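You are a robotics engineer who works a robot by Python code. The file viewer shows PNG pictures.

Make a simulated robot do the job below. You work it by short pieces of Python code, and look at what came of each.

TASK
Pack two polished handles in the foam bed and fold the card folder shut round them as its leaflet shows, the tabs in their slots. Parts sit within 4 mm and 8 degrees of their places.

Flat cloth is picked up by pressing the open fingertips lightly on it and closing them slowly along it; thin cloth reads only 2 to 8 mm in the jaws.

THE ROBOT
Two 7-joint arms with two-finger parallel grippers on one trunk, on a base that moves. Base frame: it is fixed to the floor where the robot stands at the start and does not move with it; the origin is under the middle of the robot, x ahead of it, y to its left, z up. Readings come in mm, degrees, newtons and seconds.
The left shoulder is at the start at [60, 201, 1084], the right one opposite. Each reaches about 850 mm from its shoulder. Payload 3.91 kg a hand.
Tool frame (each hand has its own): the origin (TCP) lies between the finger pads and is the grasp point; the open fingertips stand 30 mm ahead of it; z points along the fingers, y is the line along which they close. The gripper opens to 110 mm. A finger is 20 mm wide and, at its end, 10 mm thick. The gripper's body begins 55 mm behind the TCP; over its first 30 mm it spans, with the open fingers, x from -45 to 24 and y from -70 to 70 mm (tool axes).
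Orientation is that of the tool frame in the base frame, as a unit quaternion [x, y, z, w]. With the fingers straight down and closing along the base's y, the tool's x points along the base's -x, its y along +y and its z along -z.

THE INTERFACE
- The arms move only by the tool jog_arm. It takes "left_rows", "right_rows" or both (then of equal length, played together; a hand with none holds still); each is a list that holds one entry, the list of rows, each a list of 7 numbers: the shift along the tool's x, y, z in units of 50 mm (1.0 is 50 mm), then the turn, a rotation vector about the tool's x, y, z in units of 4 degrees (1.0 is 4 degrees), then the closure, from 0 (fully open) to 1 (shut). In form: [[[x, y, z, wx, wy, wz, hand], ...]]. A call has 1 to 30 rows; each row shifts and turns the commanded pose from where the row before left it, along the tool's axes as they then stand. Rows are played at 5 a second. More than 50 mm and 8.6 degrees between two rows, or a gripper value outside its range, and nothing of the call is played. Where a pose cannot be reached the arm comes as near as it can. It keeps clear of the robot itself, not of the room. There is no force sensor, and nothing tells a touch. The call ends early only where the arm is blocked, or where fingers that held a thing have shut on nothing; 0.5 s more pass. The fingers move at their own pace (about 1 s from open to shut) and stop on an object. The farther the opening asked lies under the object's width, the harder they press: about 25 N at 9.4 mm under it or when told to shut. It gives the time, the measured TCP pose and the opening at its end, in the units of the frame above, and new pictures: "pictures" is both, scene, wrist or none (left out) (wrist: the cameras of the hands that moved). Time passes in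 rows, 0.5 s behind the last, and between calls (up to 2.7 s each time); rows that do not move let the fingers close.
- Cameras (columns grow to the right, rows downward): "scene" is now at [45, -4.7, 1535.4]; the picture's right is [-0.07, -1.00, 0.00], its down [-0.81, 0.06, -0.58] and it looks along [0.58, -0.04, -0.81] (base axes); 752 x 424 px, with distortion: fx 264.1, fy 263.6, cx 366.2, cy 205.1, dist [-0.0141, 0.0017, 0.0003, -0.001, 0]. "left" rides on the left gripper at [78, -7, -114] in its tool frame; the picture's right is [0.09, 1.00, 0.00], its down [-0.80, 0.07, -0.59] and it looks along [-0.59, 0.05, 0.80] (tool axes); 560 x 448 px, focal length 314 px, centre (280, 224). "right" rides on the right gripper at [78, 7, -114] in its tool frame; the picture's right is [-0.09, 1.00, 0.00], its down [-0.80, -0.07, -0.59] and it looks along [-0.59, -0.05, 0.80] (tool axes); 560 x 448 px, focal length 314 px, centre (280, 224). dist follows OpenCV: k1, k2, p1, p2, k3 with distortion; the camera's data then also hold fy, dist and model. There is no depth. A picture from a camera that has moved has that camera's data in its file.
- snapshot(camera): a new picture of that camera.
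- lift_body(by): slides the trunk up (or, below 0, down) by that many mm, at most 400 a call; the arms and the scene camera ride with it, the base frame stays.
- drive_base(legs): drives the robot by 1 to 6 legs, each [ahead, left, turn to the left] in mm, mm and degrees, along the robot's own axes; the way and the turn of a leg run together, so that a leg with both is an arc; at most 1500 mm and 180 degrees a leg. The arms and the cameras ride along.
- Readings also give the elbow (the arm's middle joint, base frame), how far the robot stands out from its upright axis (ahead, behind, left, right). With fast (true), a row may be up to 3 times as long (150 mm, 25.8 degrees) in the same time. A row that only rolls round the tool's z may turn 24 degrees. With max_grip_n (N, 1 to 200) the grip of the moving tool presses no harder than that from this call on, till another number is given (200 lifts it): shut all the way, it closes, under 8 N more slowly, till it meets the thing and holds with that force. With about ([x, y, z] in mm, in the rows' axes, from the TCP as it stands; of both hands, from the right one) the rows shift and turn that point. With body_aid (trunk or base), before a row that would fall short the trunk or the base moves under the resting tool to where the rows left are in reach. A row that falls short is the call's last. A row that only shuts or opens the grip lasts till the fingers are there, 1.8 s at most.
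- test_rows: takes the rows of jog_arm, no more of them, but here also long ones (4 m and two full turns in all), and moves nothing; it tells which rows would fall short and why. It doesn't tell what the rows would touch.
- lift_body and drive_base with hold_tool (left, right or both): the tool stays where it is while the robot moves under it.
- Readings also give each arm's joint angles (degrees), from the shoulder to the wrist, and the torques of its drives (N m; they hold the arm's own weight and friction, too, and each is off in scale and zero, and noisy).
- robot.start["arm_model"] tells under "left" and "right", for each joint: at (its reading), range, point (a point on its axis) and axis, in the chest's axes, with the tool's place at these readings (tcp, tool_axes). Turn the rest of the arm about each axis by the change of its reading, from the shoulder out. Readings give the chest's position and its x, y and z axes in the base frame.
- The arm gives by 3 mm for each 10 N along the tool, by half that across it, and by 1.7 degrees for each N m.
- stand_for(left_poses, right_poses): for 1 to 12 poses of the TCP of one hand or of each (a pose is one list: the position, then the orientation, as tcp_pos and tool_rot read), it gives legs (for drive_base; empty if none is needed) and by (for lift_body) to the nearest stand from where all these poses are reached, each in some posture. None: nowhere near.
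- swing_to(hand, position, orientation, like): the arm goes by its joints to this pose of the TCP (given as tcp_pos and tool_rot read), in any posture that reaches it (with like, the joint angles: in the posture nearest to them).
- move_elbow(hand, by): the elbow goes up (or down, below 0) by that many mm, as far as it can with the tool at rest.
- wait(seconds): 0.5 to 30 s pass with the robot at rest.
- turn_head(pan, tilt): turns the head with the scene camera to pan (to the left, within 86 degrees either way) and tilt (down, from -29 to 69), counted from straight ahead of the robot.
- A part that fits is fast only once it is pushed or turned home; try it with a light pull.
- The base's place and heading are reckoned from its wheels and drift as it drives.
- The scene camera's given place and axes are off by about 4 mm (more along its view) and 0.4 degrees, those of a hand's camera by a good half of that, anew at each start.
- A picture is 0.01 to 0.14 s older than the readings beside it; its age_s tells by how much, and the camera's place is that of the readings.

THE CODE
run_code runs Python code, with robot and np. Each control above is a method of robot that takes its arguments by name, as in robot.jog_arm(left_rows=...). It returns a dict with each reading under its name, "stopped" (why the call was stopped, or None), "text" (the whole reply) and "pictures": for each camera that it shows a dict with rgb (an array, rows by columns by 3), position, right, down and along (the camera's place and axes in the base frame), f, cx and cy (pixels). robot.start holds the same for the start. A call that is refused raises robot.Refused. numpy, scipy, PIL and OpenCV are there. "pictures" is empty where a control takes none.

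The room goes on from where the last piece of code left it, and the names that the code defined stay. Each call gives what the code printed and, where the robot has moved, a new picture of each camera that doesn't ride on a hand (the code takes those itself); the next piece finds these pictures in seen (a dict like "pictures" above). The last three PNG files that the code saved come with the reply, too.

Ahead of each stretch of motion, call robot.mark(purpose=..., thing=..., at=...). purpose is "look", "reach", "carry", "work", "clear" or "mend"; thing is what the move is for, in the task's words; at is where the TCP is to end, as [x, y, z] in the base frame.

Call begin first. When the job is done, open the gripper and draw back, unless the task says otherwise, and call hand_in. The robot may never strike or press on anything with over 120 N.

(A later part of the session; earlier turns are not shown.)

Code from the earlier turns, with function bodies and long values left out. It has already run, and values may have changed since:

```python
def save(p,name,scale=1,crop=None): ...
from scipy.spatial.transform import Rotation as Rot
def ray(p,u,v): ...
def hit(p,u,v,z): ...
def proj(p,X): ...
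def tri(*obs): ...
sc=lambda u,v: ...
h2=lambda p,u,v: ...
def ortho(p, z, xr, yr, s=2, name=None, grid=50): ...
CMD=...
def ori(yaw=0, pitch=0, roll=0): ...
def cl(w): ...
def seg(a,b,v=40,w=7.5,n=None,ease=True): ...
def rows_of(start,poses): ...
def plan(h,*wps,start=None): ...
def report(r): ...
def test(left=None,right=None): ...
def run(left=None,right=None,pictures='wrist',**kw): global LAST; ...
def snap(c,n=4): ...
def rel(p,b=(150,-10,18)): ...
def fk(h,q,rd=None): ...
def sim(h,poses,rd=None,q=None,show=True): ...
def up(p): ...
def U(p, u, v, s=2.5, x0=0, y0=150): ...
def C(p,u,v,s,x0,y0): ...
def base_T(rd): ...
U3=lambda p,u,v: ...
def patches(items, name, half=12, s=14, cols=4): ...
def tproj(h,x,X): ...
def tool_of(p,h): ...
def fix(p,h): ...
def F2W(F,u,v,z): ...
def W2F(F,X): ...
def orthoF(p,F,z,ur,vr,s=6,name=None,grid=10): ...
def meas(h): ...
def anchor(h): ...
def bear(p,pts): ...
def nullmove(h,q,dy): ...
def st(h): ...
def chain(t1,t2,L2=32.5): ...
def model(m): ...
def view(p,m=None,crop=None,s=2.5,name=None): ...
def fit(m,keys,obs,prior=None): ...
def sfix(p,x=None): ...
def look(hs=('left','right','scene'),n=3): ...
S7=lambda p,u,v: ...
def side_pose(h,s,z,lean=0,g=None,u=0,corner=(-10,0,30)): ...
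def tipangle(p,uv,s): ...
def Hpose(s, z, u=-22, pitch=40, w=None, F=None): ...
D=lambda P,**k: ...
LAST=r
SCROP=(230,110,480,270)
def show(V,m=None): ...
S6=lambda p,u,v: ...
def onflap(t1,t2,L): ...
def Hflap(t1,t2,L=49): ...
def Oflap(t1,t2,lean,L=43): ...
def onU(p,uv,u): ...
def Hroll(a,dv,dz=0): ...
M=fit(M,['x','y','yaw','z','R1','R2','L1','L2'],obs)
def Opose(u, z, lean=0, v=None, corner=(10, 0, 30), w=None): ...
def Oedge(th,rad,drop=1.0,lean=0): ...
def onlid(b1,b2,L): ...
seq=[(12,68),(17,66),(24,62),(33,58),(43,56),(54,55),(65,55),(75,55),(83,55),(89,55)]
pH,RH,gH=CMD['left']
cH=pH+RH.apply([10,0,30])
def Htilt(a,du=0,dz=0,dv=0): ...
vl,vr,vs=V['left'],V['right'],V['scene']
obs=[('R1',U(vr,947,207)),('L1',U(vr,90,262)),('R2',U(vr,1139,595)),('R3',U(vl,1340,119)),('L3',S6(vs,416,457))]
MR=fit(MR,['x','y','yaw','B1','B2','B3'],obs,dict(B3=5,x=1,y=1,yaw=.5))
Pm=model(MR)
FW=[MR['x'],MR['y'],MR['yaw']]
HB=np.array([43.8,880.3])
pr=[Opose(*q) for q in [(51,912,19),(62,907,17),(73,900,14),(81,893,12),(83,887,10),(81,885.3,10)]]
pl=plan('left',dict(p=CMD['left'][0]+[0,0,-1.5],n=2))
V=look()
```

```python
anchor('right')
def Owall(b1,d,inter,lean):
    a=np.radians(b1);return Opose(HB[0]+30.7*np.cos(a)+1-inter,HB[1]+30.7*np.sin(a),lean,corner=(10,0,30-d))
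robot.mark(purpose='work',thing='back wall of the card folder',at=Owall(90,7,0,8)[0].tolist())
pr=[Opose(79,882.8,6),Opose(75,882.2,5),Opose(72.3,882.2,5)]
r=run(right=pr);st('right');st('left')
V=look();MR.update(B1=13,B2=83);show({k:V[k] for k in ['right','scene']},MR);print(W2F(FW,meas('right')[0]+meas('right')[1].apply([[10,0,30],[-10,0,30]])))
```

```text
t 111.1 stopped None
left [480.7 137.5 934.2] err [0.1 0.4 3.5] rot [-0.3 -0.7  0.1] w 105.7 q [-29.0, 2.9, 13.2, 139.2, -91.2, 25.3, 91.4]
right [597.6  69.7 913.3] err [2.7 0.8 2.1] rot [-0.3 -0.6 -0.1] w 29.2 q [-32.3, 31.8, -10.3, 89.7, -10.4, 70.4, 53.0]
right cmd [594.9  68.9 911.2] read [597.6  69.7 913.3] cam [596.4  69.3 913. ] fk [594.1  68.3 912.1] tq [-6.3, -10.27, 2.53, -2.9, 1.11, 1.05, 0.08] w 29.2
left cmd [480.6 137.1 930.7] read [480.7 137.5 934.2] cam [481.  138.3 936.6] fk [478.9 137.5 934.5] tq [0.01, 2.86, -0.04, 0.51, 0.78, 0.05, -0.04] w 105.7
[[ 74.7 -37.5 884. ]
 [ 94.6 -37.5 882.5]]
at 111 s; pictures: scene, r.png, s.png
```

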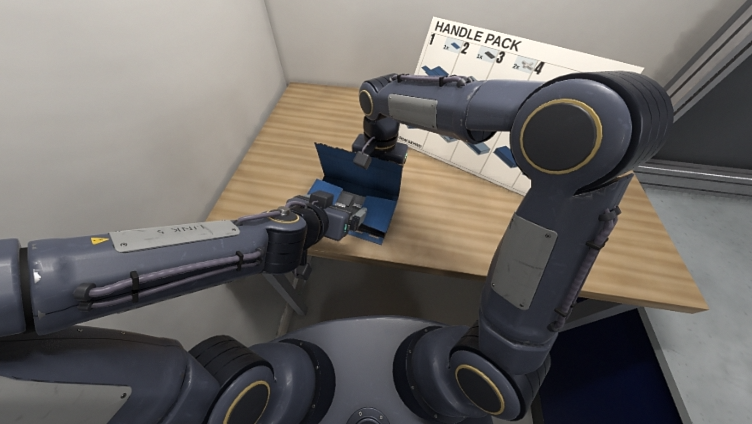

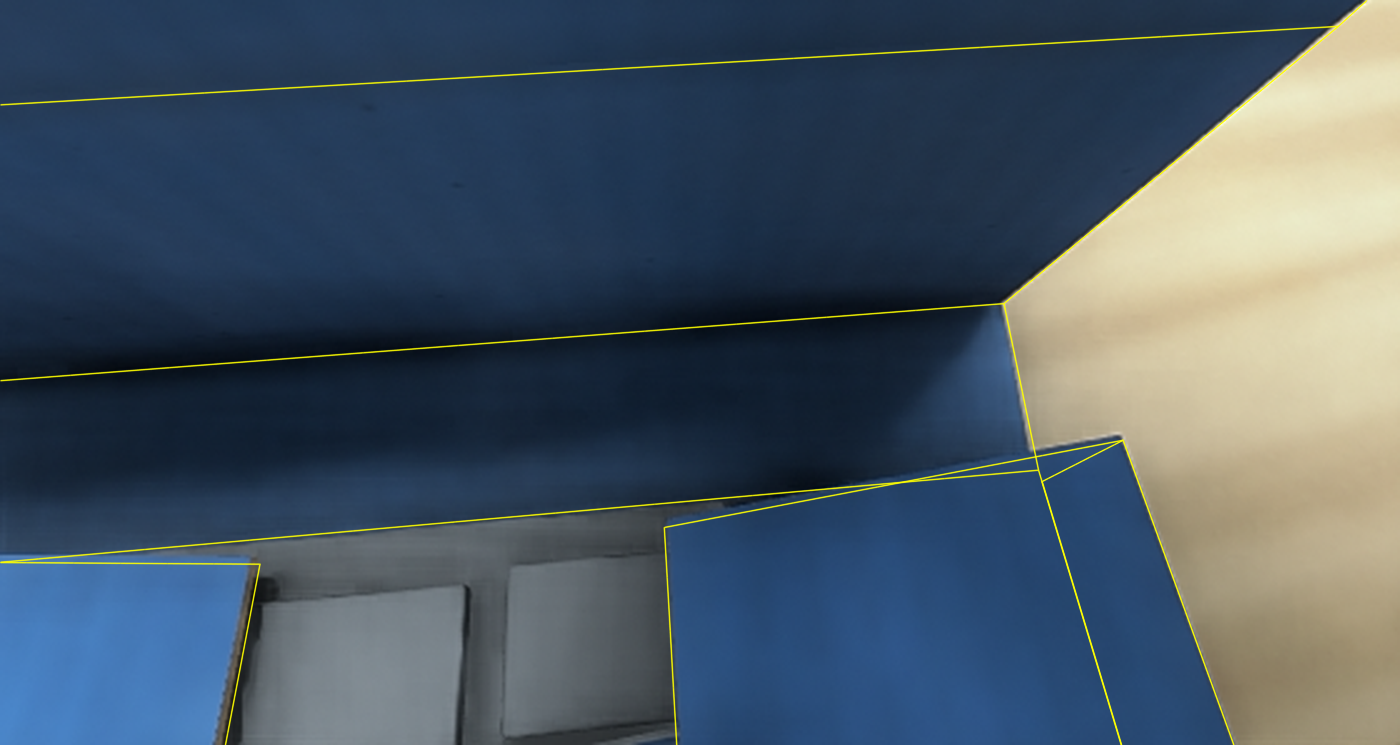

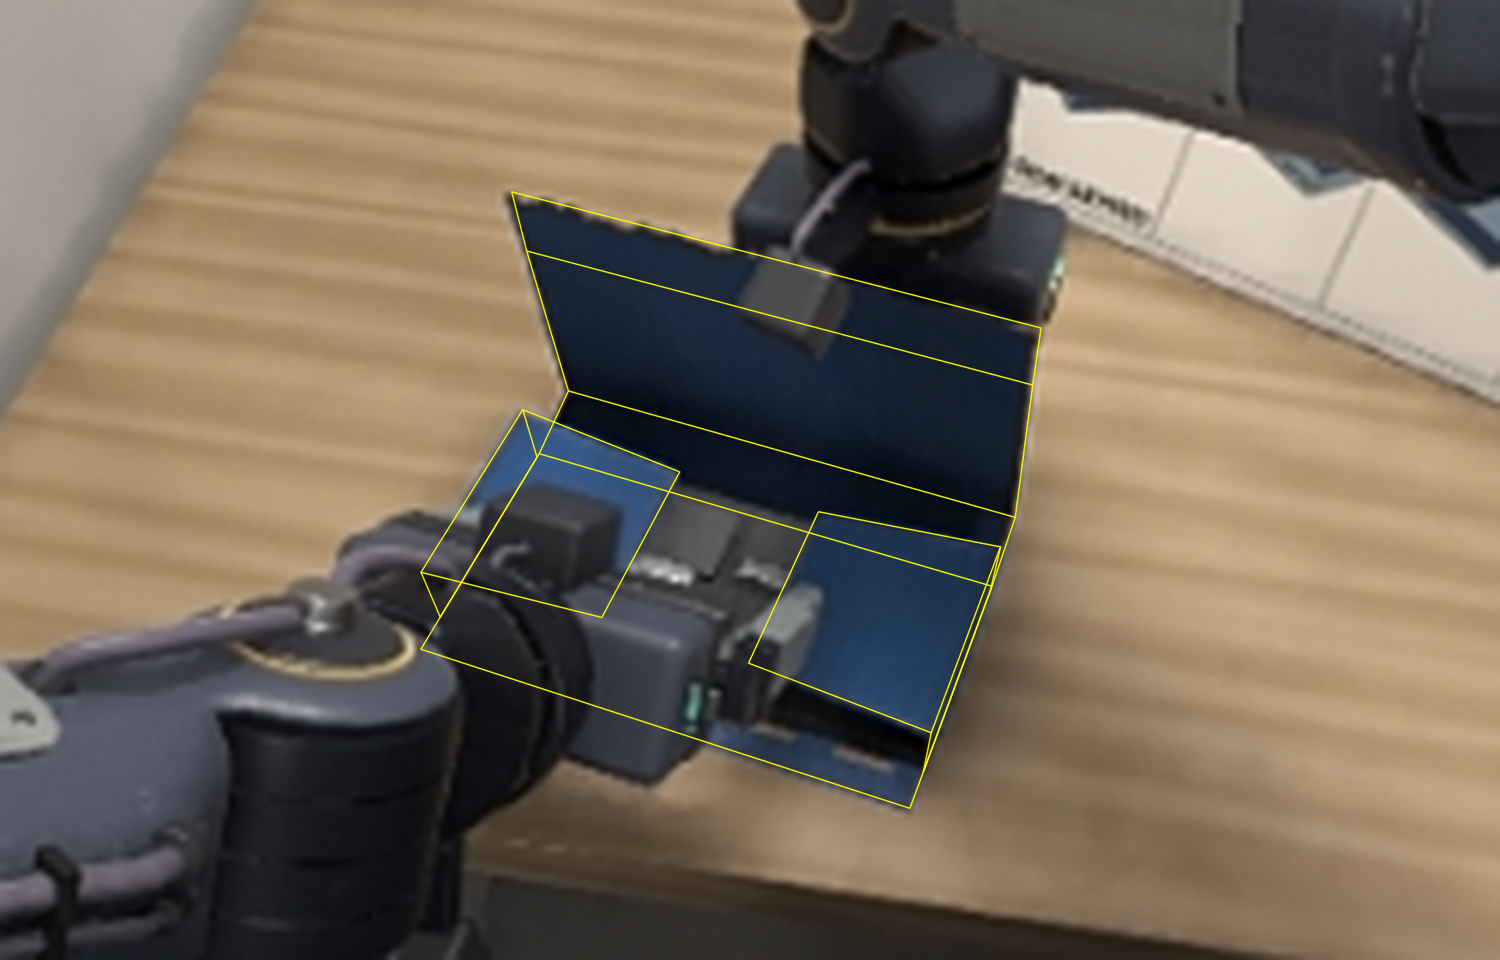

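```python
free=[([-35.1,12.1,-2.2,97.5,-16.4,82.0,36.9],[-3.01,-6.35,1.59,-6.03,.06,.01,0]),
([-41.8,31.7,-18.4,93.4,-63.3,43.0,81.6],[-4.98,-10.98,.56,-5.99,-.6,-.22,.03]),
([-16.6,13.7,9.2,117.3,-23.2,60.2,-40.1],[-3.19,-7.59,1.88,-4.69,.09,.01,.06]),
([5.8,4.9,-6.5,137.6,-32.0,37.5,-48.9],[-1.94,-5.9,1.1,-3.09,-.05,-.09,.03]),
([-21.7,65.2,9.6,53.3,-28.0,73.2,-45.0],[-6.51,-18.84,2.08,-5.03,.04,-.05,-.02]),
([-23.0,42.6,-10.8,66.6,-12.6,77.0,42.6],[-5.87,-14.22,1.17,-6.04,.11,.04,-.03])]
def greg(h,q):
    P,Q,pts,axs=fk(h,q);g=np.array([0,0,9.81]);cols=[]
    for X,k in ((pts[3],3),(pts[5],5),(P,7)):
        c=np.einsum('ij,ij->i',axs,np.cross((X-pts)/1000,g));c[k:]=0;cols.append(c)
    return np.c_[np.array(cols).T,np.eye(7)]
A=np.vstack([greg('right',q) for q,_ in free]);b=np.concatenate([t for _,t in free]);GP=np.linalg.lstsq(A,b,rcond=None)[0]
print(np.round(GP,2).tolist(),np.round((A@GP-b).reshape(-1,7).std(0),2).tolist())
def force(h,q=None,tq=None,pt=(0,0,30)):
    q=q or LAST[h+'_joint angles'];tq=np.array(tq or LAST[h+'_joint torques'])
    P,Q,pts,axs=fk(h,q);G=greg(h,q);res=tq-(G@GP if h=='right' else G[:,:3]@GP[:3])
    J=np.cross(axs,(P+Q.apply(pt)-pts)/1000);w=1/np.array([.4,.5,.3,.3,.08,.08,.05])
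    F=-np.linalg.lstsq(J*w[:,None],res*w,rcond=None)[0]
    return W2F([0,0,FW[2]],F),res+J@F
print('now',force('right'));print('left',force('left'))
print('before',force('right',[-28.1,34.7,-9.2,84.3,-6.3,75.7,48.5],[-5.42,-12.51,1.25,-5.34,.17,.11,.07]))
print('L30',force('right',[-27.4,33.9,-6.9,82.1,-.1,85.1,48.5],[-5.22,-10.6,2.3,-4.7,.88,.71,-.05]))
print('L100',force('right',[-41.7,22.9,-7.9,86.9,-13.7,82.3,61.8],[-4.27,-8.22,1.7,-5.58,.3,.04,.04]))
print('L90',force('right',[-39.7,24.5,-8.6,84.9,-13.8,81.9,59.2],[-4.09,-8.57,1.71,-5.48,.35,.02,.02]))
print('edge',force('right',[-24.3,40.7,-10.9,66.8,-12.9,78.7,43.2],[-7.04,-13.53,2.33,-5.17,.91,.75,.02]))
view(V['right'],MR,crop=(0,0,560,448),s=2,name='r.png');save(np.clip((V['scene']['rgb']/255.)**.5*255,0,255).astype(np.uint8),'s.png',12,(310,115,430,215))
```

```text
[2.76, 1.31, 0.67, -0.52, -0.69, -0.1, -0.02, 0.05, -0.02, 0.01] [0.21, 0.26, 0.09, 0.19, 0.05, 0.05, 0.03]
now (array([6.4, 0.7, 1.4]), array([-0.5, -0.2, -0.1,  0.2, -0. , -0. ,  0.1]))
left (array([-0.5, -0.2, 15.9]), array([-0.3,  0.7,  0.4, -0.1,  0. ,  0.1, -0. ]))
before (array([-0.2,  0. , -0.3]), array([-0.5, -0.1, -0.1,  0.1, -0. , -0. ,  0.1]))
L30 (array([ 3.1, -0.1,  0.8]), array([ 0.3,  0.9,  0.1, -0.4,  0. ,  0. , -0.1]))
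L100 (array([ 1.1, -0.4,  0.7]), array([-0.2,  0.3,  0.1, -0.1, -0. ,  0. ,  0. ]))
L90 (array([ 1.2, -0.5,  1.2]), array([ 0.1,  0.3,  0.1, -0.1,  0. ,  0. ,  0. ]))
edge (array([ 4.8, -0.4, -0.7]), array([ 0.2,  0.5, -0.1, -0.3,  0. ,  0. ,  0. ]))
at 111 s; pictures: r.png, s.png
```

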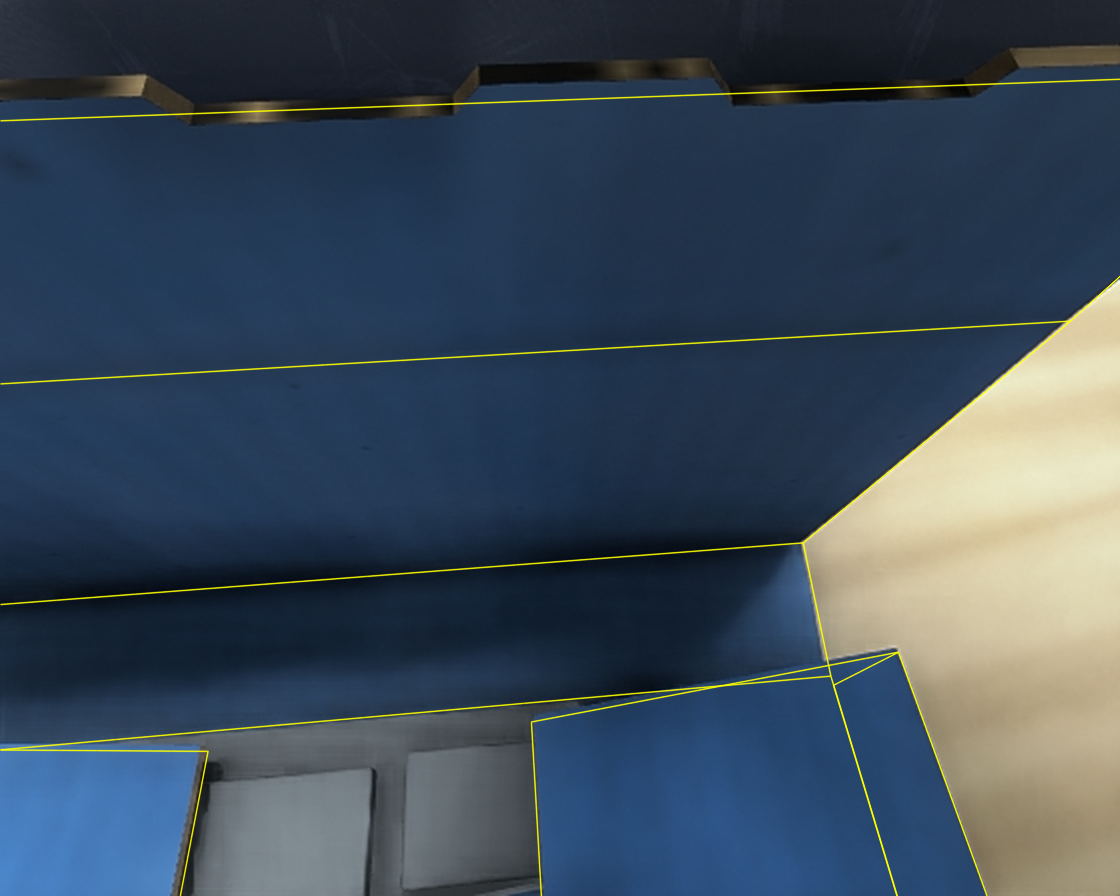

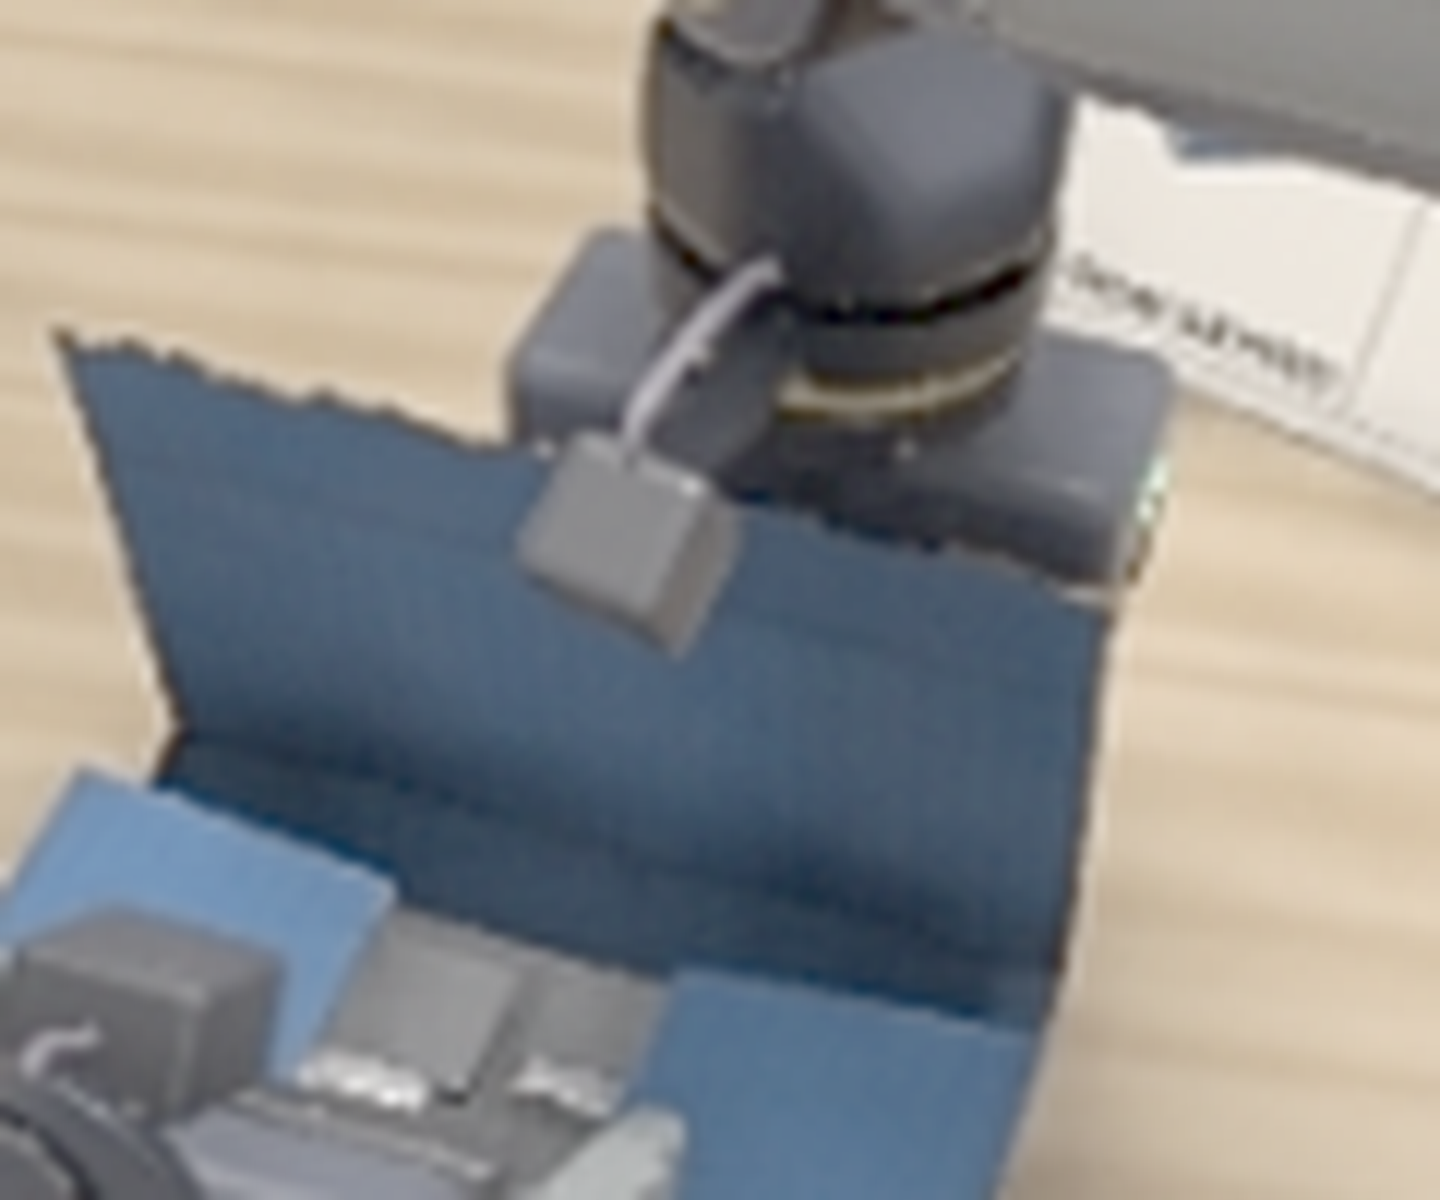

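```python
pr=[Owall(b,d,i,5) for b,d,i in [(14,4.7,3.2),(18,5,3.3),(23,5.3,3.3),(29,5.7,3.2),(36,6,3),(44,6.5,2.6)]]
r=run(right=pr);print(force('right'),force('left'))
V=look();MR.update(B1=46,B2=58);show({k:V[k] for k in ['left','scene']},MR);view(V['right'],MR,crop=(0,0,560,448),s=2,name='r.png');print(W2F(FW,meas('right')[0]+meas('right')[1].apply([[10,0,30],[-10,0,30]])))
```

```text
t 112.6 stopped None
left [480.5 137.2 934.2] err [-0.1  0.1  3.5] rot [-0.3 -0.7  0.1] w 105.7 q [-29.0, 2.9, 13.2, 139.2, -91.1, 25.3, 91.4]
right [588.5  68.1 924. ] err [ 2.1 -1.8 -0.2] rot [-0.4 -0.8 -0.4] w 29.1 q [-33.6, 30.4, -10.2, 90.0, -10.6, 71.7, 54.3]
(array([ 7.5, -0.9, -2.3]), array([-0.3,  0.6,  0. , -0.2, -0. ,  0. , -0.1])) (array([-1.6, -0.1, 16.4]), array([-0.5,  0.9,  0.4, -0. , -0. ,  0.1, -0. ]))
[[ 66.  -40.  895.1]
 [ 86.  -40.1 893.7]]
at 113 s; pictures: scene, l.png, s.png, r.png
```

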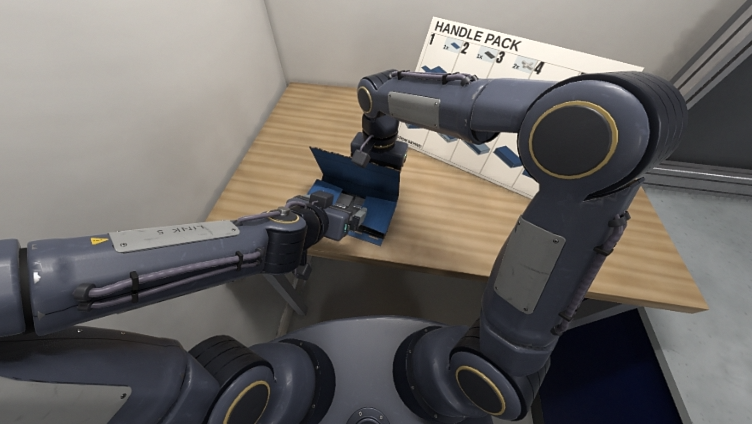

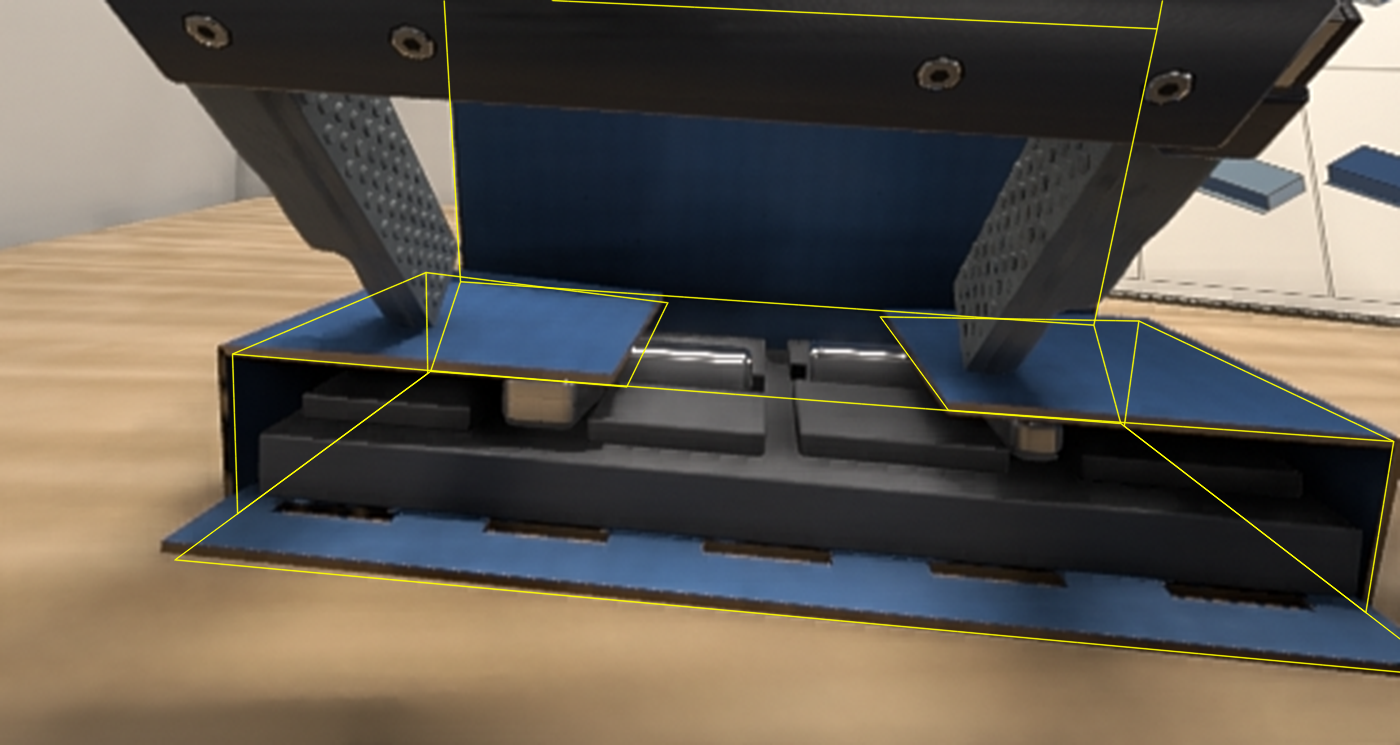

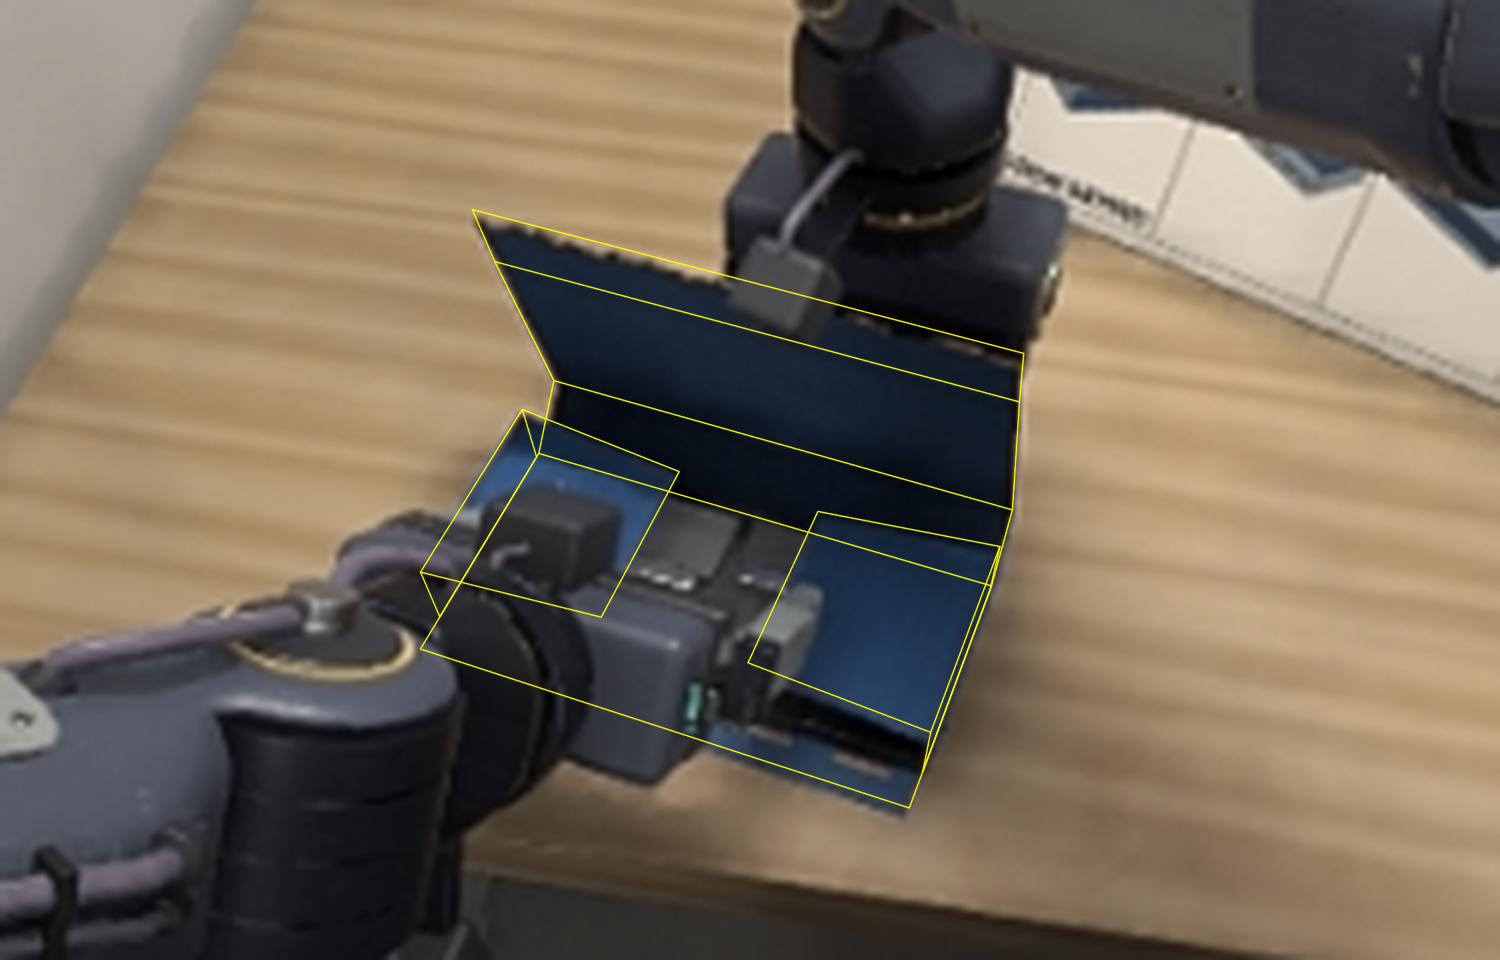

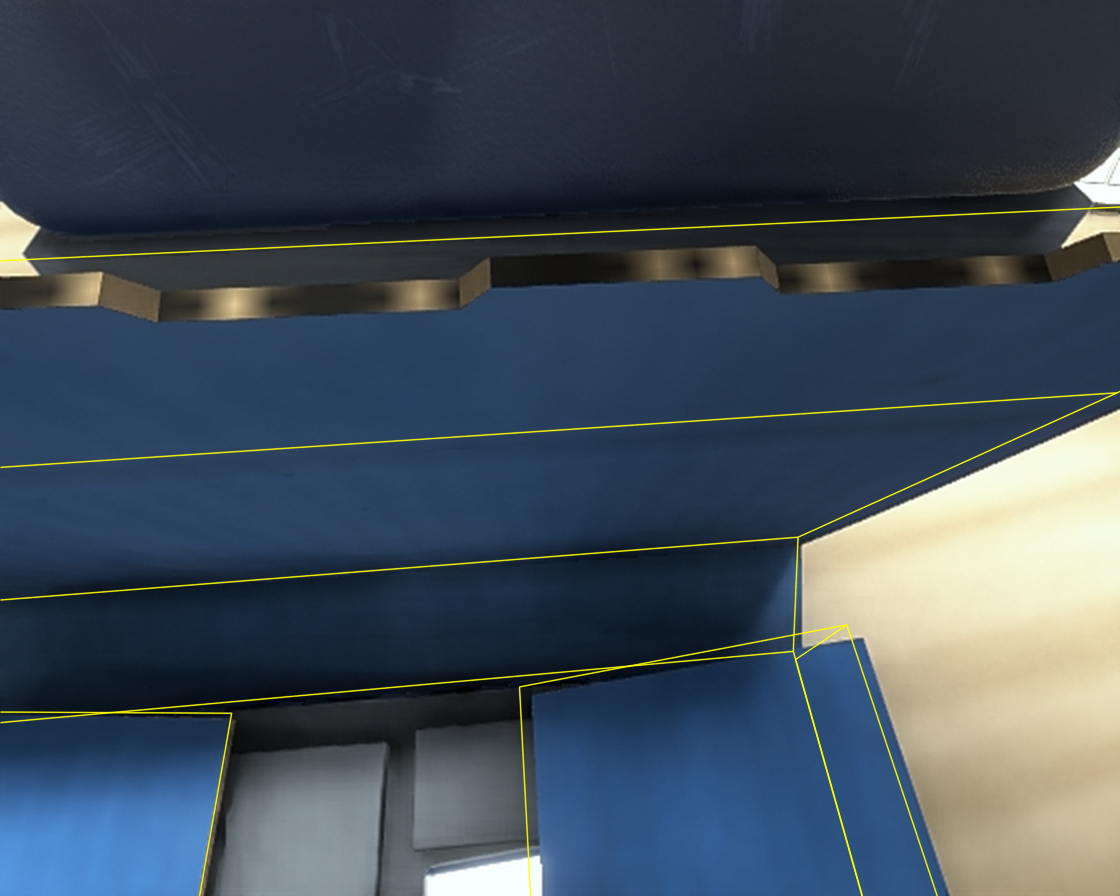

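```python
vl,vr,vs=V['left'],V['right'],V['scene']
U2=lambda p,u,v:U(p,u,v,2,0,0)
obs=[('Rh2b',U2(vr,864,638)),('Rtb',U2(vr,532,694)),('Ltb',U2(vr,232,718)),('R1',U2(vr,802,544)),('L3',S6(vs,477,224)),('R3',S6(vs,1022,368)),('Re',S6(vs,904,816))]
MR=fit(MR,['x','y','yaw','B1','B2','R1'],obs,dict(R1=2));FW=[MR['x'],MR['y'],MR['yaw']]
print(W2F(FW,CMD['right'][0]+CMD['right'][1].apply([10,0,30])),W2F(FW,meas('right')[0]+meas('right')[1].apply([10,0,30])),W2F(FW,model(MR)['R1']))
```

```text
{'x': 513.3, 'y': 116.6, 'yaw': -7.6, 'B1': 40.4, 'B2': 65.3, 'R1': 84.5} res [ 0.5 -0.4  0.4  0.6 -1.3 -0.5  0.3 -0.2 -0.5 -0.8 -0.2  0.4  0.1 -0.2]
[ 66.  -36.9 895.2] [ 68.3 -38.6 895.1] [ 67.2 -96.5 899.8]
at 113 s; pictures: none, as the robot has not moved
```

```python
VO=-37.3
pr=[Owall(b,d,i,le) for b,d,i,le in [(44,4.6,2.3,5),(50,4.6,2.3,5),(57,4.6,2.2,5),(65,4.6,2.2,5.5),(73,4.6,2.1,6),(80,4.6,1.8,6.5),(86,4.6,1.5,7),(90.5,4.6,1.4,7)]]
r=run(right=pr);print(force('right'),force('left'))
V=look();MR.update(B1=90,B2=63);show({k:V[k] for k in ['left','scene']},MR);view(V['right'],MR,name='r.png');print(W2F(FW,meas('right')[0]+meas('right')[1].apply([[10,0,30],[-10,0,30]])))
```

```text
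t 114.7 stopped None
left [480.7 137.4 934.2] err [0.1 0.3 3.5] rot [-0.3 -0.7  0.1] w 105.7 q [-29.0, 2.9, 13.2, 139.1, -91.3, 25.3, 91.5]
right [564.8  72.3 936.7] err [0.7 0.  1.7] rot [-0.1 -1.  -0.1] w 29.2 q [-35.2, 28.1, -9.4, 91.6, -9.0, 73.6, 56.6]
(array([ 5.1, -0.4,  0.5]), array([ 0. ,  0.1, -0.1, -0. ,  0. ,  0. ,  0. ])) (array([ 0.8, -0.2, 15.5]), array([-0.4,  0.6,  0.3, -0.2,  0.1,  0.1, -0.1]))
[[ 44.1 -37.8 907.2]
 [ 64.  -37.9 905.1]]
at 115 s; pictures: scene, l.png, s.png, r.png
```

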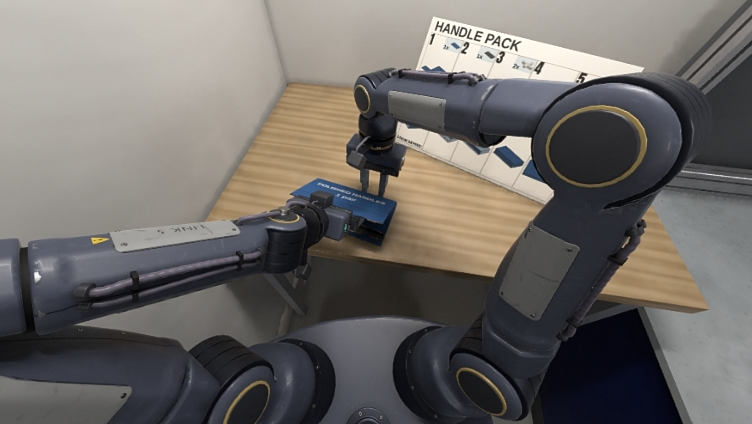

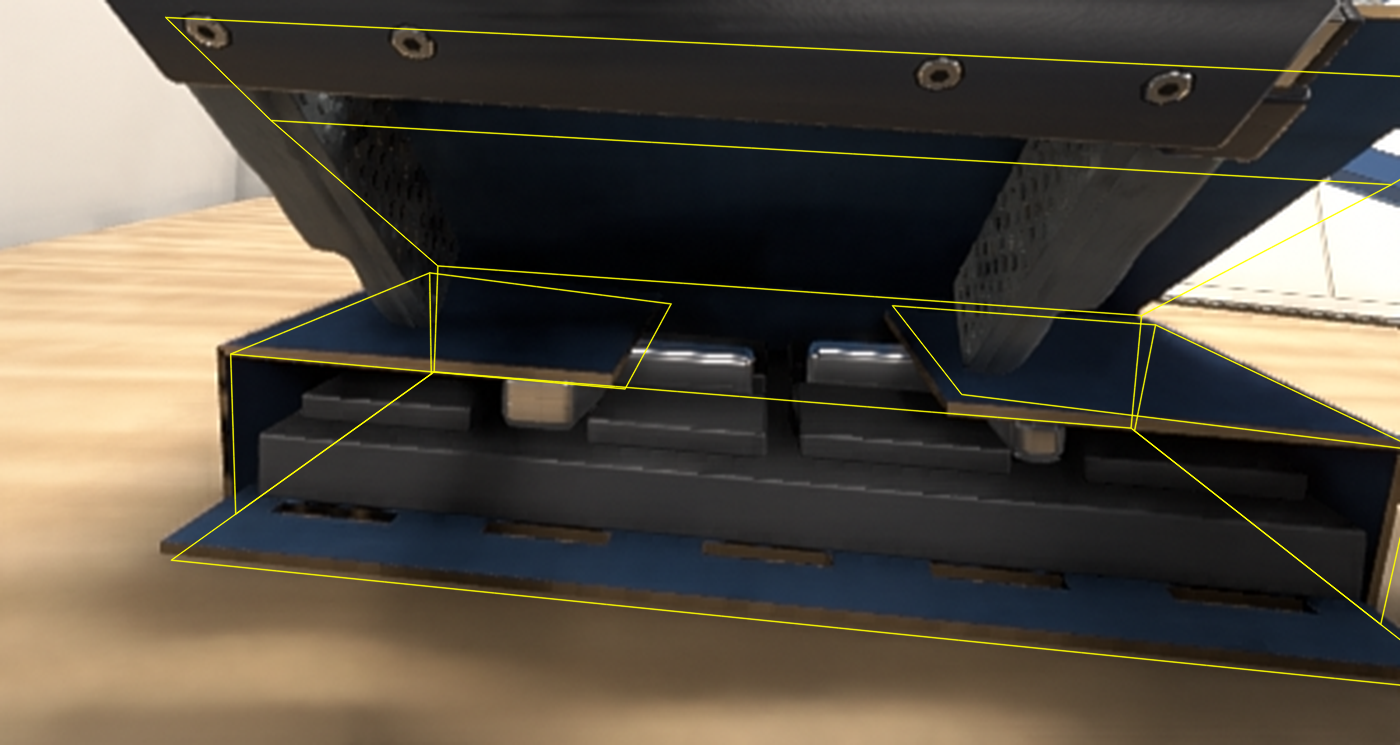

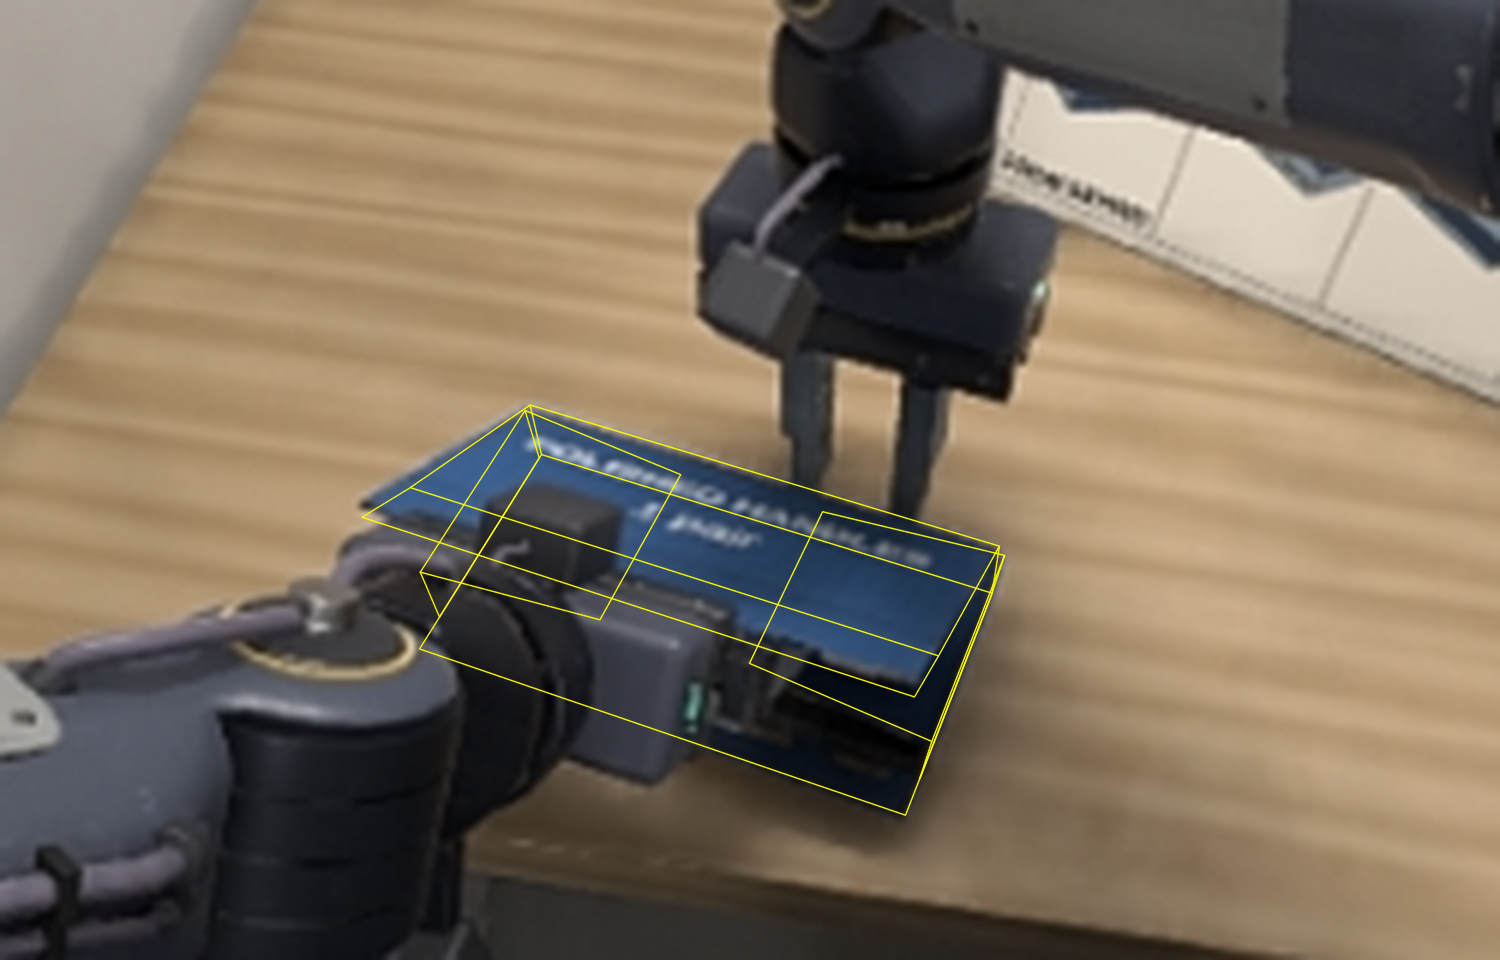

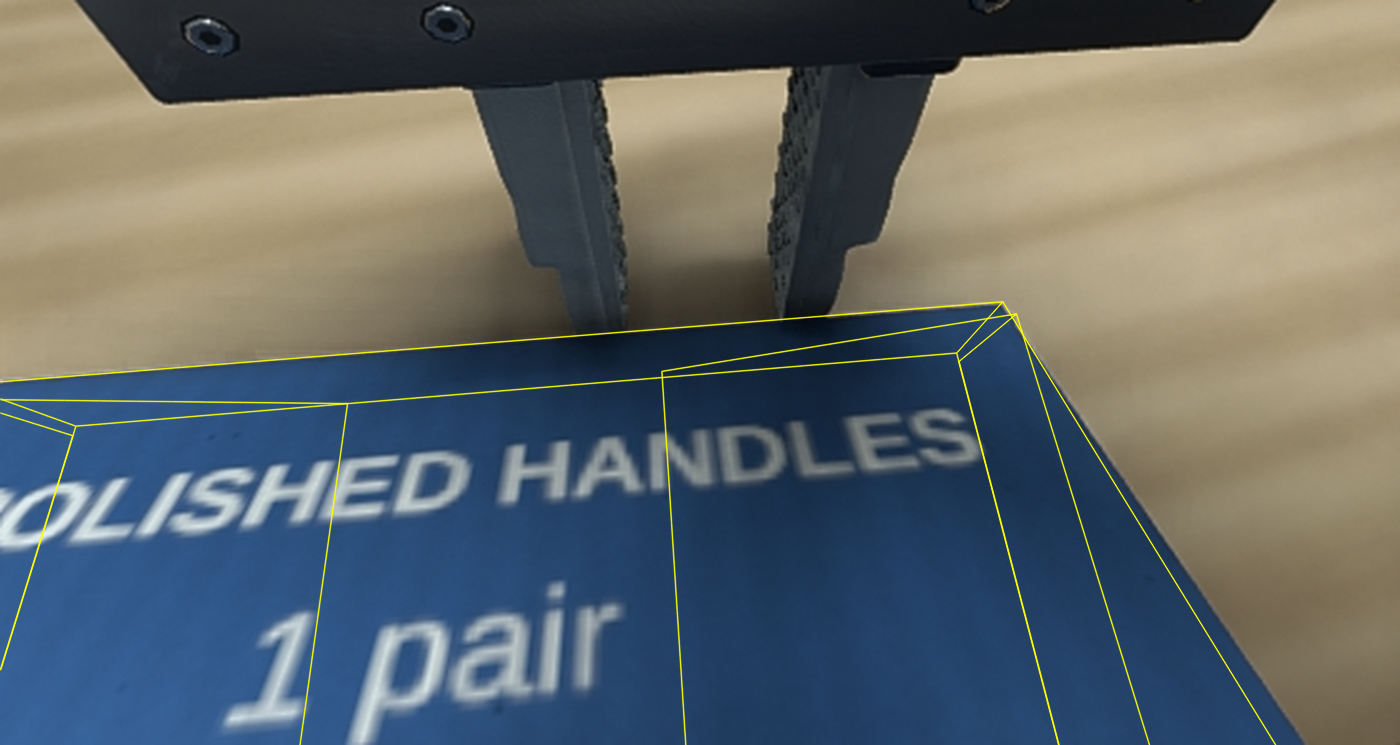

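```python
V=look(['left','right'])
print(V.keys())
import inspect
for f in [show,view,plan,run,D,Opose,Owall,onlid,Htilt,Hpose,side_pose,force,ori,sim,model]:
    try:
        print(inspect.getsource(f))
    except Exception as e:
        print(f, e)
from PIL import Image
Image.fromarray(V['left']['rgb']).resize((1120,896),Image.LANCZOS).save('l.png')
Image.fromarray(V['right']['rgb']).resize((1120,896),Image.LANCZOS).save('r.png')
Image.fromarray(V['scene']['rgb']).resize((1504,848),Image.LANCZOS).save('s.png')
print(M,MR,FW,SCROP)
```

```text
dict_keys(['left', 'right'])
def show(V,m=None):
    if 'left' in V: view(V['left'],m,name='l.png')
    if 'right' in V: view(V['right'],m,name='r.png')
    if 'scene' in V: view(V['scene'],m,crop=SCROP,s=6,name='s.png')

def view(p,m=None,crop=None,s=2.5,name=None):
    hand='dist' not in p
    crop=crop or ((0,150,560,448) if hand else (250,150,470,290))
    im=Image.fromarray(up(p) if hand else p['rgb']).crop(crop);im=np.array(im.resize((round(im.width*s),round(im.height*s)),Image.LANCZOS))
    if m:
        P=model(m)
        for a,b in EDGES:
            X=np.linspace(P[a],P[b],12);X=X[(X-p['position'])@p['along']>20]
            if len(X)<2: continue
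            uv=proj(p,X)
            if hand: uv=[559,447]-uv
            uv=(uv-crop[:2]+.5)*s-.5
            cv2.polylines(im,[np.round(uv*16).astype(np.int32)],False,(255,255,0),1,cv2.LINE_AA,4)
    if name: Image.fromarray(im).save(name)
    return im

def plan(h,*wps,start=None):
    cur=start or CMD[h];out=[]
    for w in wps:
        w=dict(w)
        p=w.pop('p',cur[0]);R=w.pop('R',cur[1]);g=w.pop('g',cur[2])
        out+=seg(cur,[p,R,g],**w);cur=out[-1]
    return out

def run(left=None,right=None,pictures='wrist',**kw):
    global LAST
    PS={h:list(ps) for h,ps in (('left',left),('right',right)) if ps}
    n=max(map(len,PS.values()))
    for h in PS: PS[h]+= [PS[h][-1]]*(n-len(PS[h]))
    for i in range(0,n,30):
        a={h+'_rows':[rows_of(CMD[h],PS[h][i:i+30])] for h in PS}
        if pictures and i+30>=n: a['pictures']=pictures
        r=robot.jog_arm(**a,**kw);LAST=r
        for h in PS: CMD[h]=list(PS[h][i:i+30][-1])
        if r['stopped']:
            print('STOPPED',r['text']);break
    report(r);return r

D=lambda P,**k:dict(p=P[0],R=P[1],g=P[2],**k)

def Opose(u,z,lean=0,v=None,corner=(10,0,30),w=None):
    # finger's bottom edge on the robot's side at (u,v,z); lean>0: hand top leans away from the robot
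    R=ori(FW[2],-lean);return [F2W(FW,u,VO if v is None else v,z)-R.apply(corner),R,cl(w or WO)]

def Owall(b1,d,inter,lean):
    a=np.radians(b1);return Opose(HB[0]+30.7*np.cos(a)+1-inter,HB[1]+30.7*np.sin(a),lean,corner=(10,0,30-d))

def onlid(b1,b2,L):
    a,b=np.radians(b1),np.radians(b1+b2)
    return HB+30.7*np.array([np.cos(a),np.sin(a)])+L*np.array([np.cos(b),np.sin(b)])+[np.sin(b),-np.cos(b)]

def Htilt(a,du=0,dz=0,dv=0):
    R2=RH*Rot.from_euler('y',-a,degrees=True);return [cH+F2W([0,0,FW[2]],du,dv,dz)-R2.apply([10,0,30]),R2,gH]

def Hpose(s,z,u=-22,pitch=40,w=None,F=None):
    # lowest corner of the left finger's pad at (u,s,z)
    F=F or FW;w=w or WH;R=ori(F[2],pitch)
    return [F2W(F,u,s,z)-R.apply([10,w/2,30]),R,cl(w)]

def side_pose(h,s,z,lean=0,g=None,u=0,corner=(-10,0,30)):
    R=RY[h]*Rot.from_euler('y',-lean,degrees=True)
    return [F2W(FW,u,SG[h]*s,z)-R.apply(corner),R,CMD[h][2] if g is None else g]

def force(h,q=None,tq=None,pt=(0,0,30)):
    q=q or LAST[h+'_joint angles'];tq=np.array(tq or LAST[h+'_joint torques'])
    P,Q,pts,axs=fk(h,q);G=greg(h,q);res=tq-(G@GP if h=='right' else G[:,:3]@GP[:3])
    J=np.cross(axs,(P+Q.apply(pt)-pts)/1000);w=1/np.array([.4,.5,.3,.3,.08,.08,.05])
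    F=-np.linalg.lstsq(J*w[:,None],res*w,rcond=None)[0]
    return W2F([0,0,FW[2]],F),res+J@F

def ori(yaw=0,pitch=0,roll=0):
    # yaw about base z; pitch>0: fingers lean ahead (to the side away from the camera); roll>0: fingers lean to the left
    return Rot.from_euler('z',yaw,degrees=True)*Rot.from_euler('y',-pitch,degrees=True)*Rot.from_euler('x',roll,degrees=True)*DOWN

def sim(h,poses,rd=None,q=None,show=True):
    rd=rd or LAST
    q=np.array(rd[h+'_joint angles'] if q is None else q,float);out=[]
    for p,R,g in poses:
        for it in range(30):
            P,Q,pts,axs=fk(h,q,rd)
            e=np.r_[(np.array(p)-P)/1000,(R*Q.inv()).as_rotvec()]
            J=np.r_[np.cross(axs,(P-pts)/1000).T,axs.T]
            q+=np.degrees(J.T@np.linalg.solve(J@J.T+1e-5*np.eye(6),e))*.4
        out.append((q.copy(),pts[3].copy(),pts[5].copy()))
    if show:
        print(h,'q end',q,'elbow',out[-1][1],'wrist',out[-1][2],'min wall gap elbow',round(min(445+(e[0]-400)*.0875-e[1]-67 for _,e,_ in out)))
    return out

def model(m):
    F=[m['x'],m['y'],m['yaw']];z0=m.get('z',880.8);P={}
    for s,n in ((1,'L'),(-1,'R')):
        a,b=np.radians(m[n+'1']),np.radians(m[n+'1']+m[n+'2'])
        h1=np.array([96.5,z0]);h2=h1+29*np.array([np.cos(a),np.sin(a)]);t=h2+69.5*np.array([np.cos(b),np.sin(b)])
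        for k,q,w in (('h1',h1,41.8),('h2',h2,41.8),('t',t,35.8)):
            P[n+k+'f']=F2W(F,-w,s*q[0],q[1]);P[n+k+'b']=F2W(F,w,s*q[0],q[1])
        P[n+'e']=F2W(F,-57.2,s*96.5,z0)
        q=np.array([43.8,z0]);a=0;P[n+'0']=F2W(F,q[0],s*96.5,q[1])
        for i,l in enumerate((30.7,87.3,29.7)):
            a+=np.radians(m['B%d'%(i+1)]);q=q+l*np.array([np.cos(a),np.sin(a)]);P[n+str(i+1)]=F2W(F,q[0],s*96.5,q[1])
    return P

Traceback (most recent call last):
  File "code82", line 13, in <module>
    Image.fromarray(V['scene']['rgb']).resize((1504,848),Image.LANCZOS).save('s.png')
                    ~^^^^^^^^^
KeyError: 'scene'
at 115 s; pictures: l.png, r.png
```

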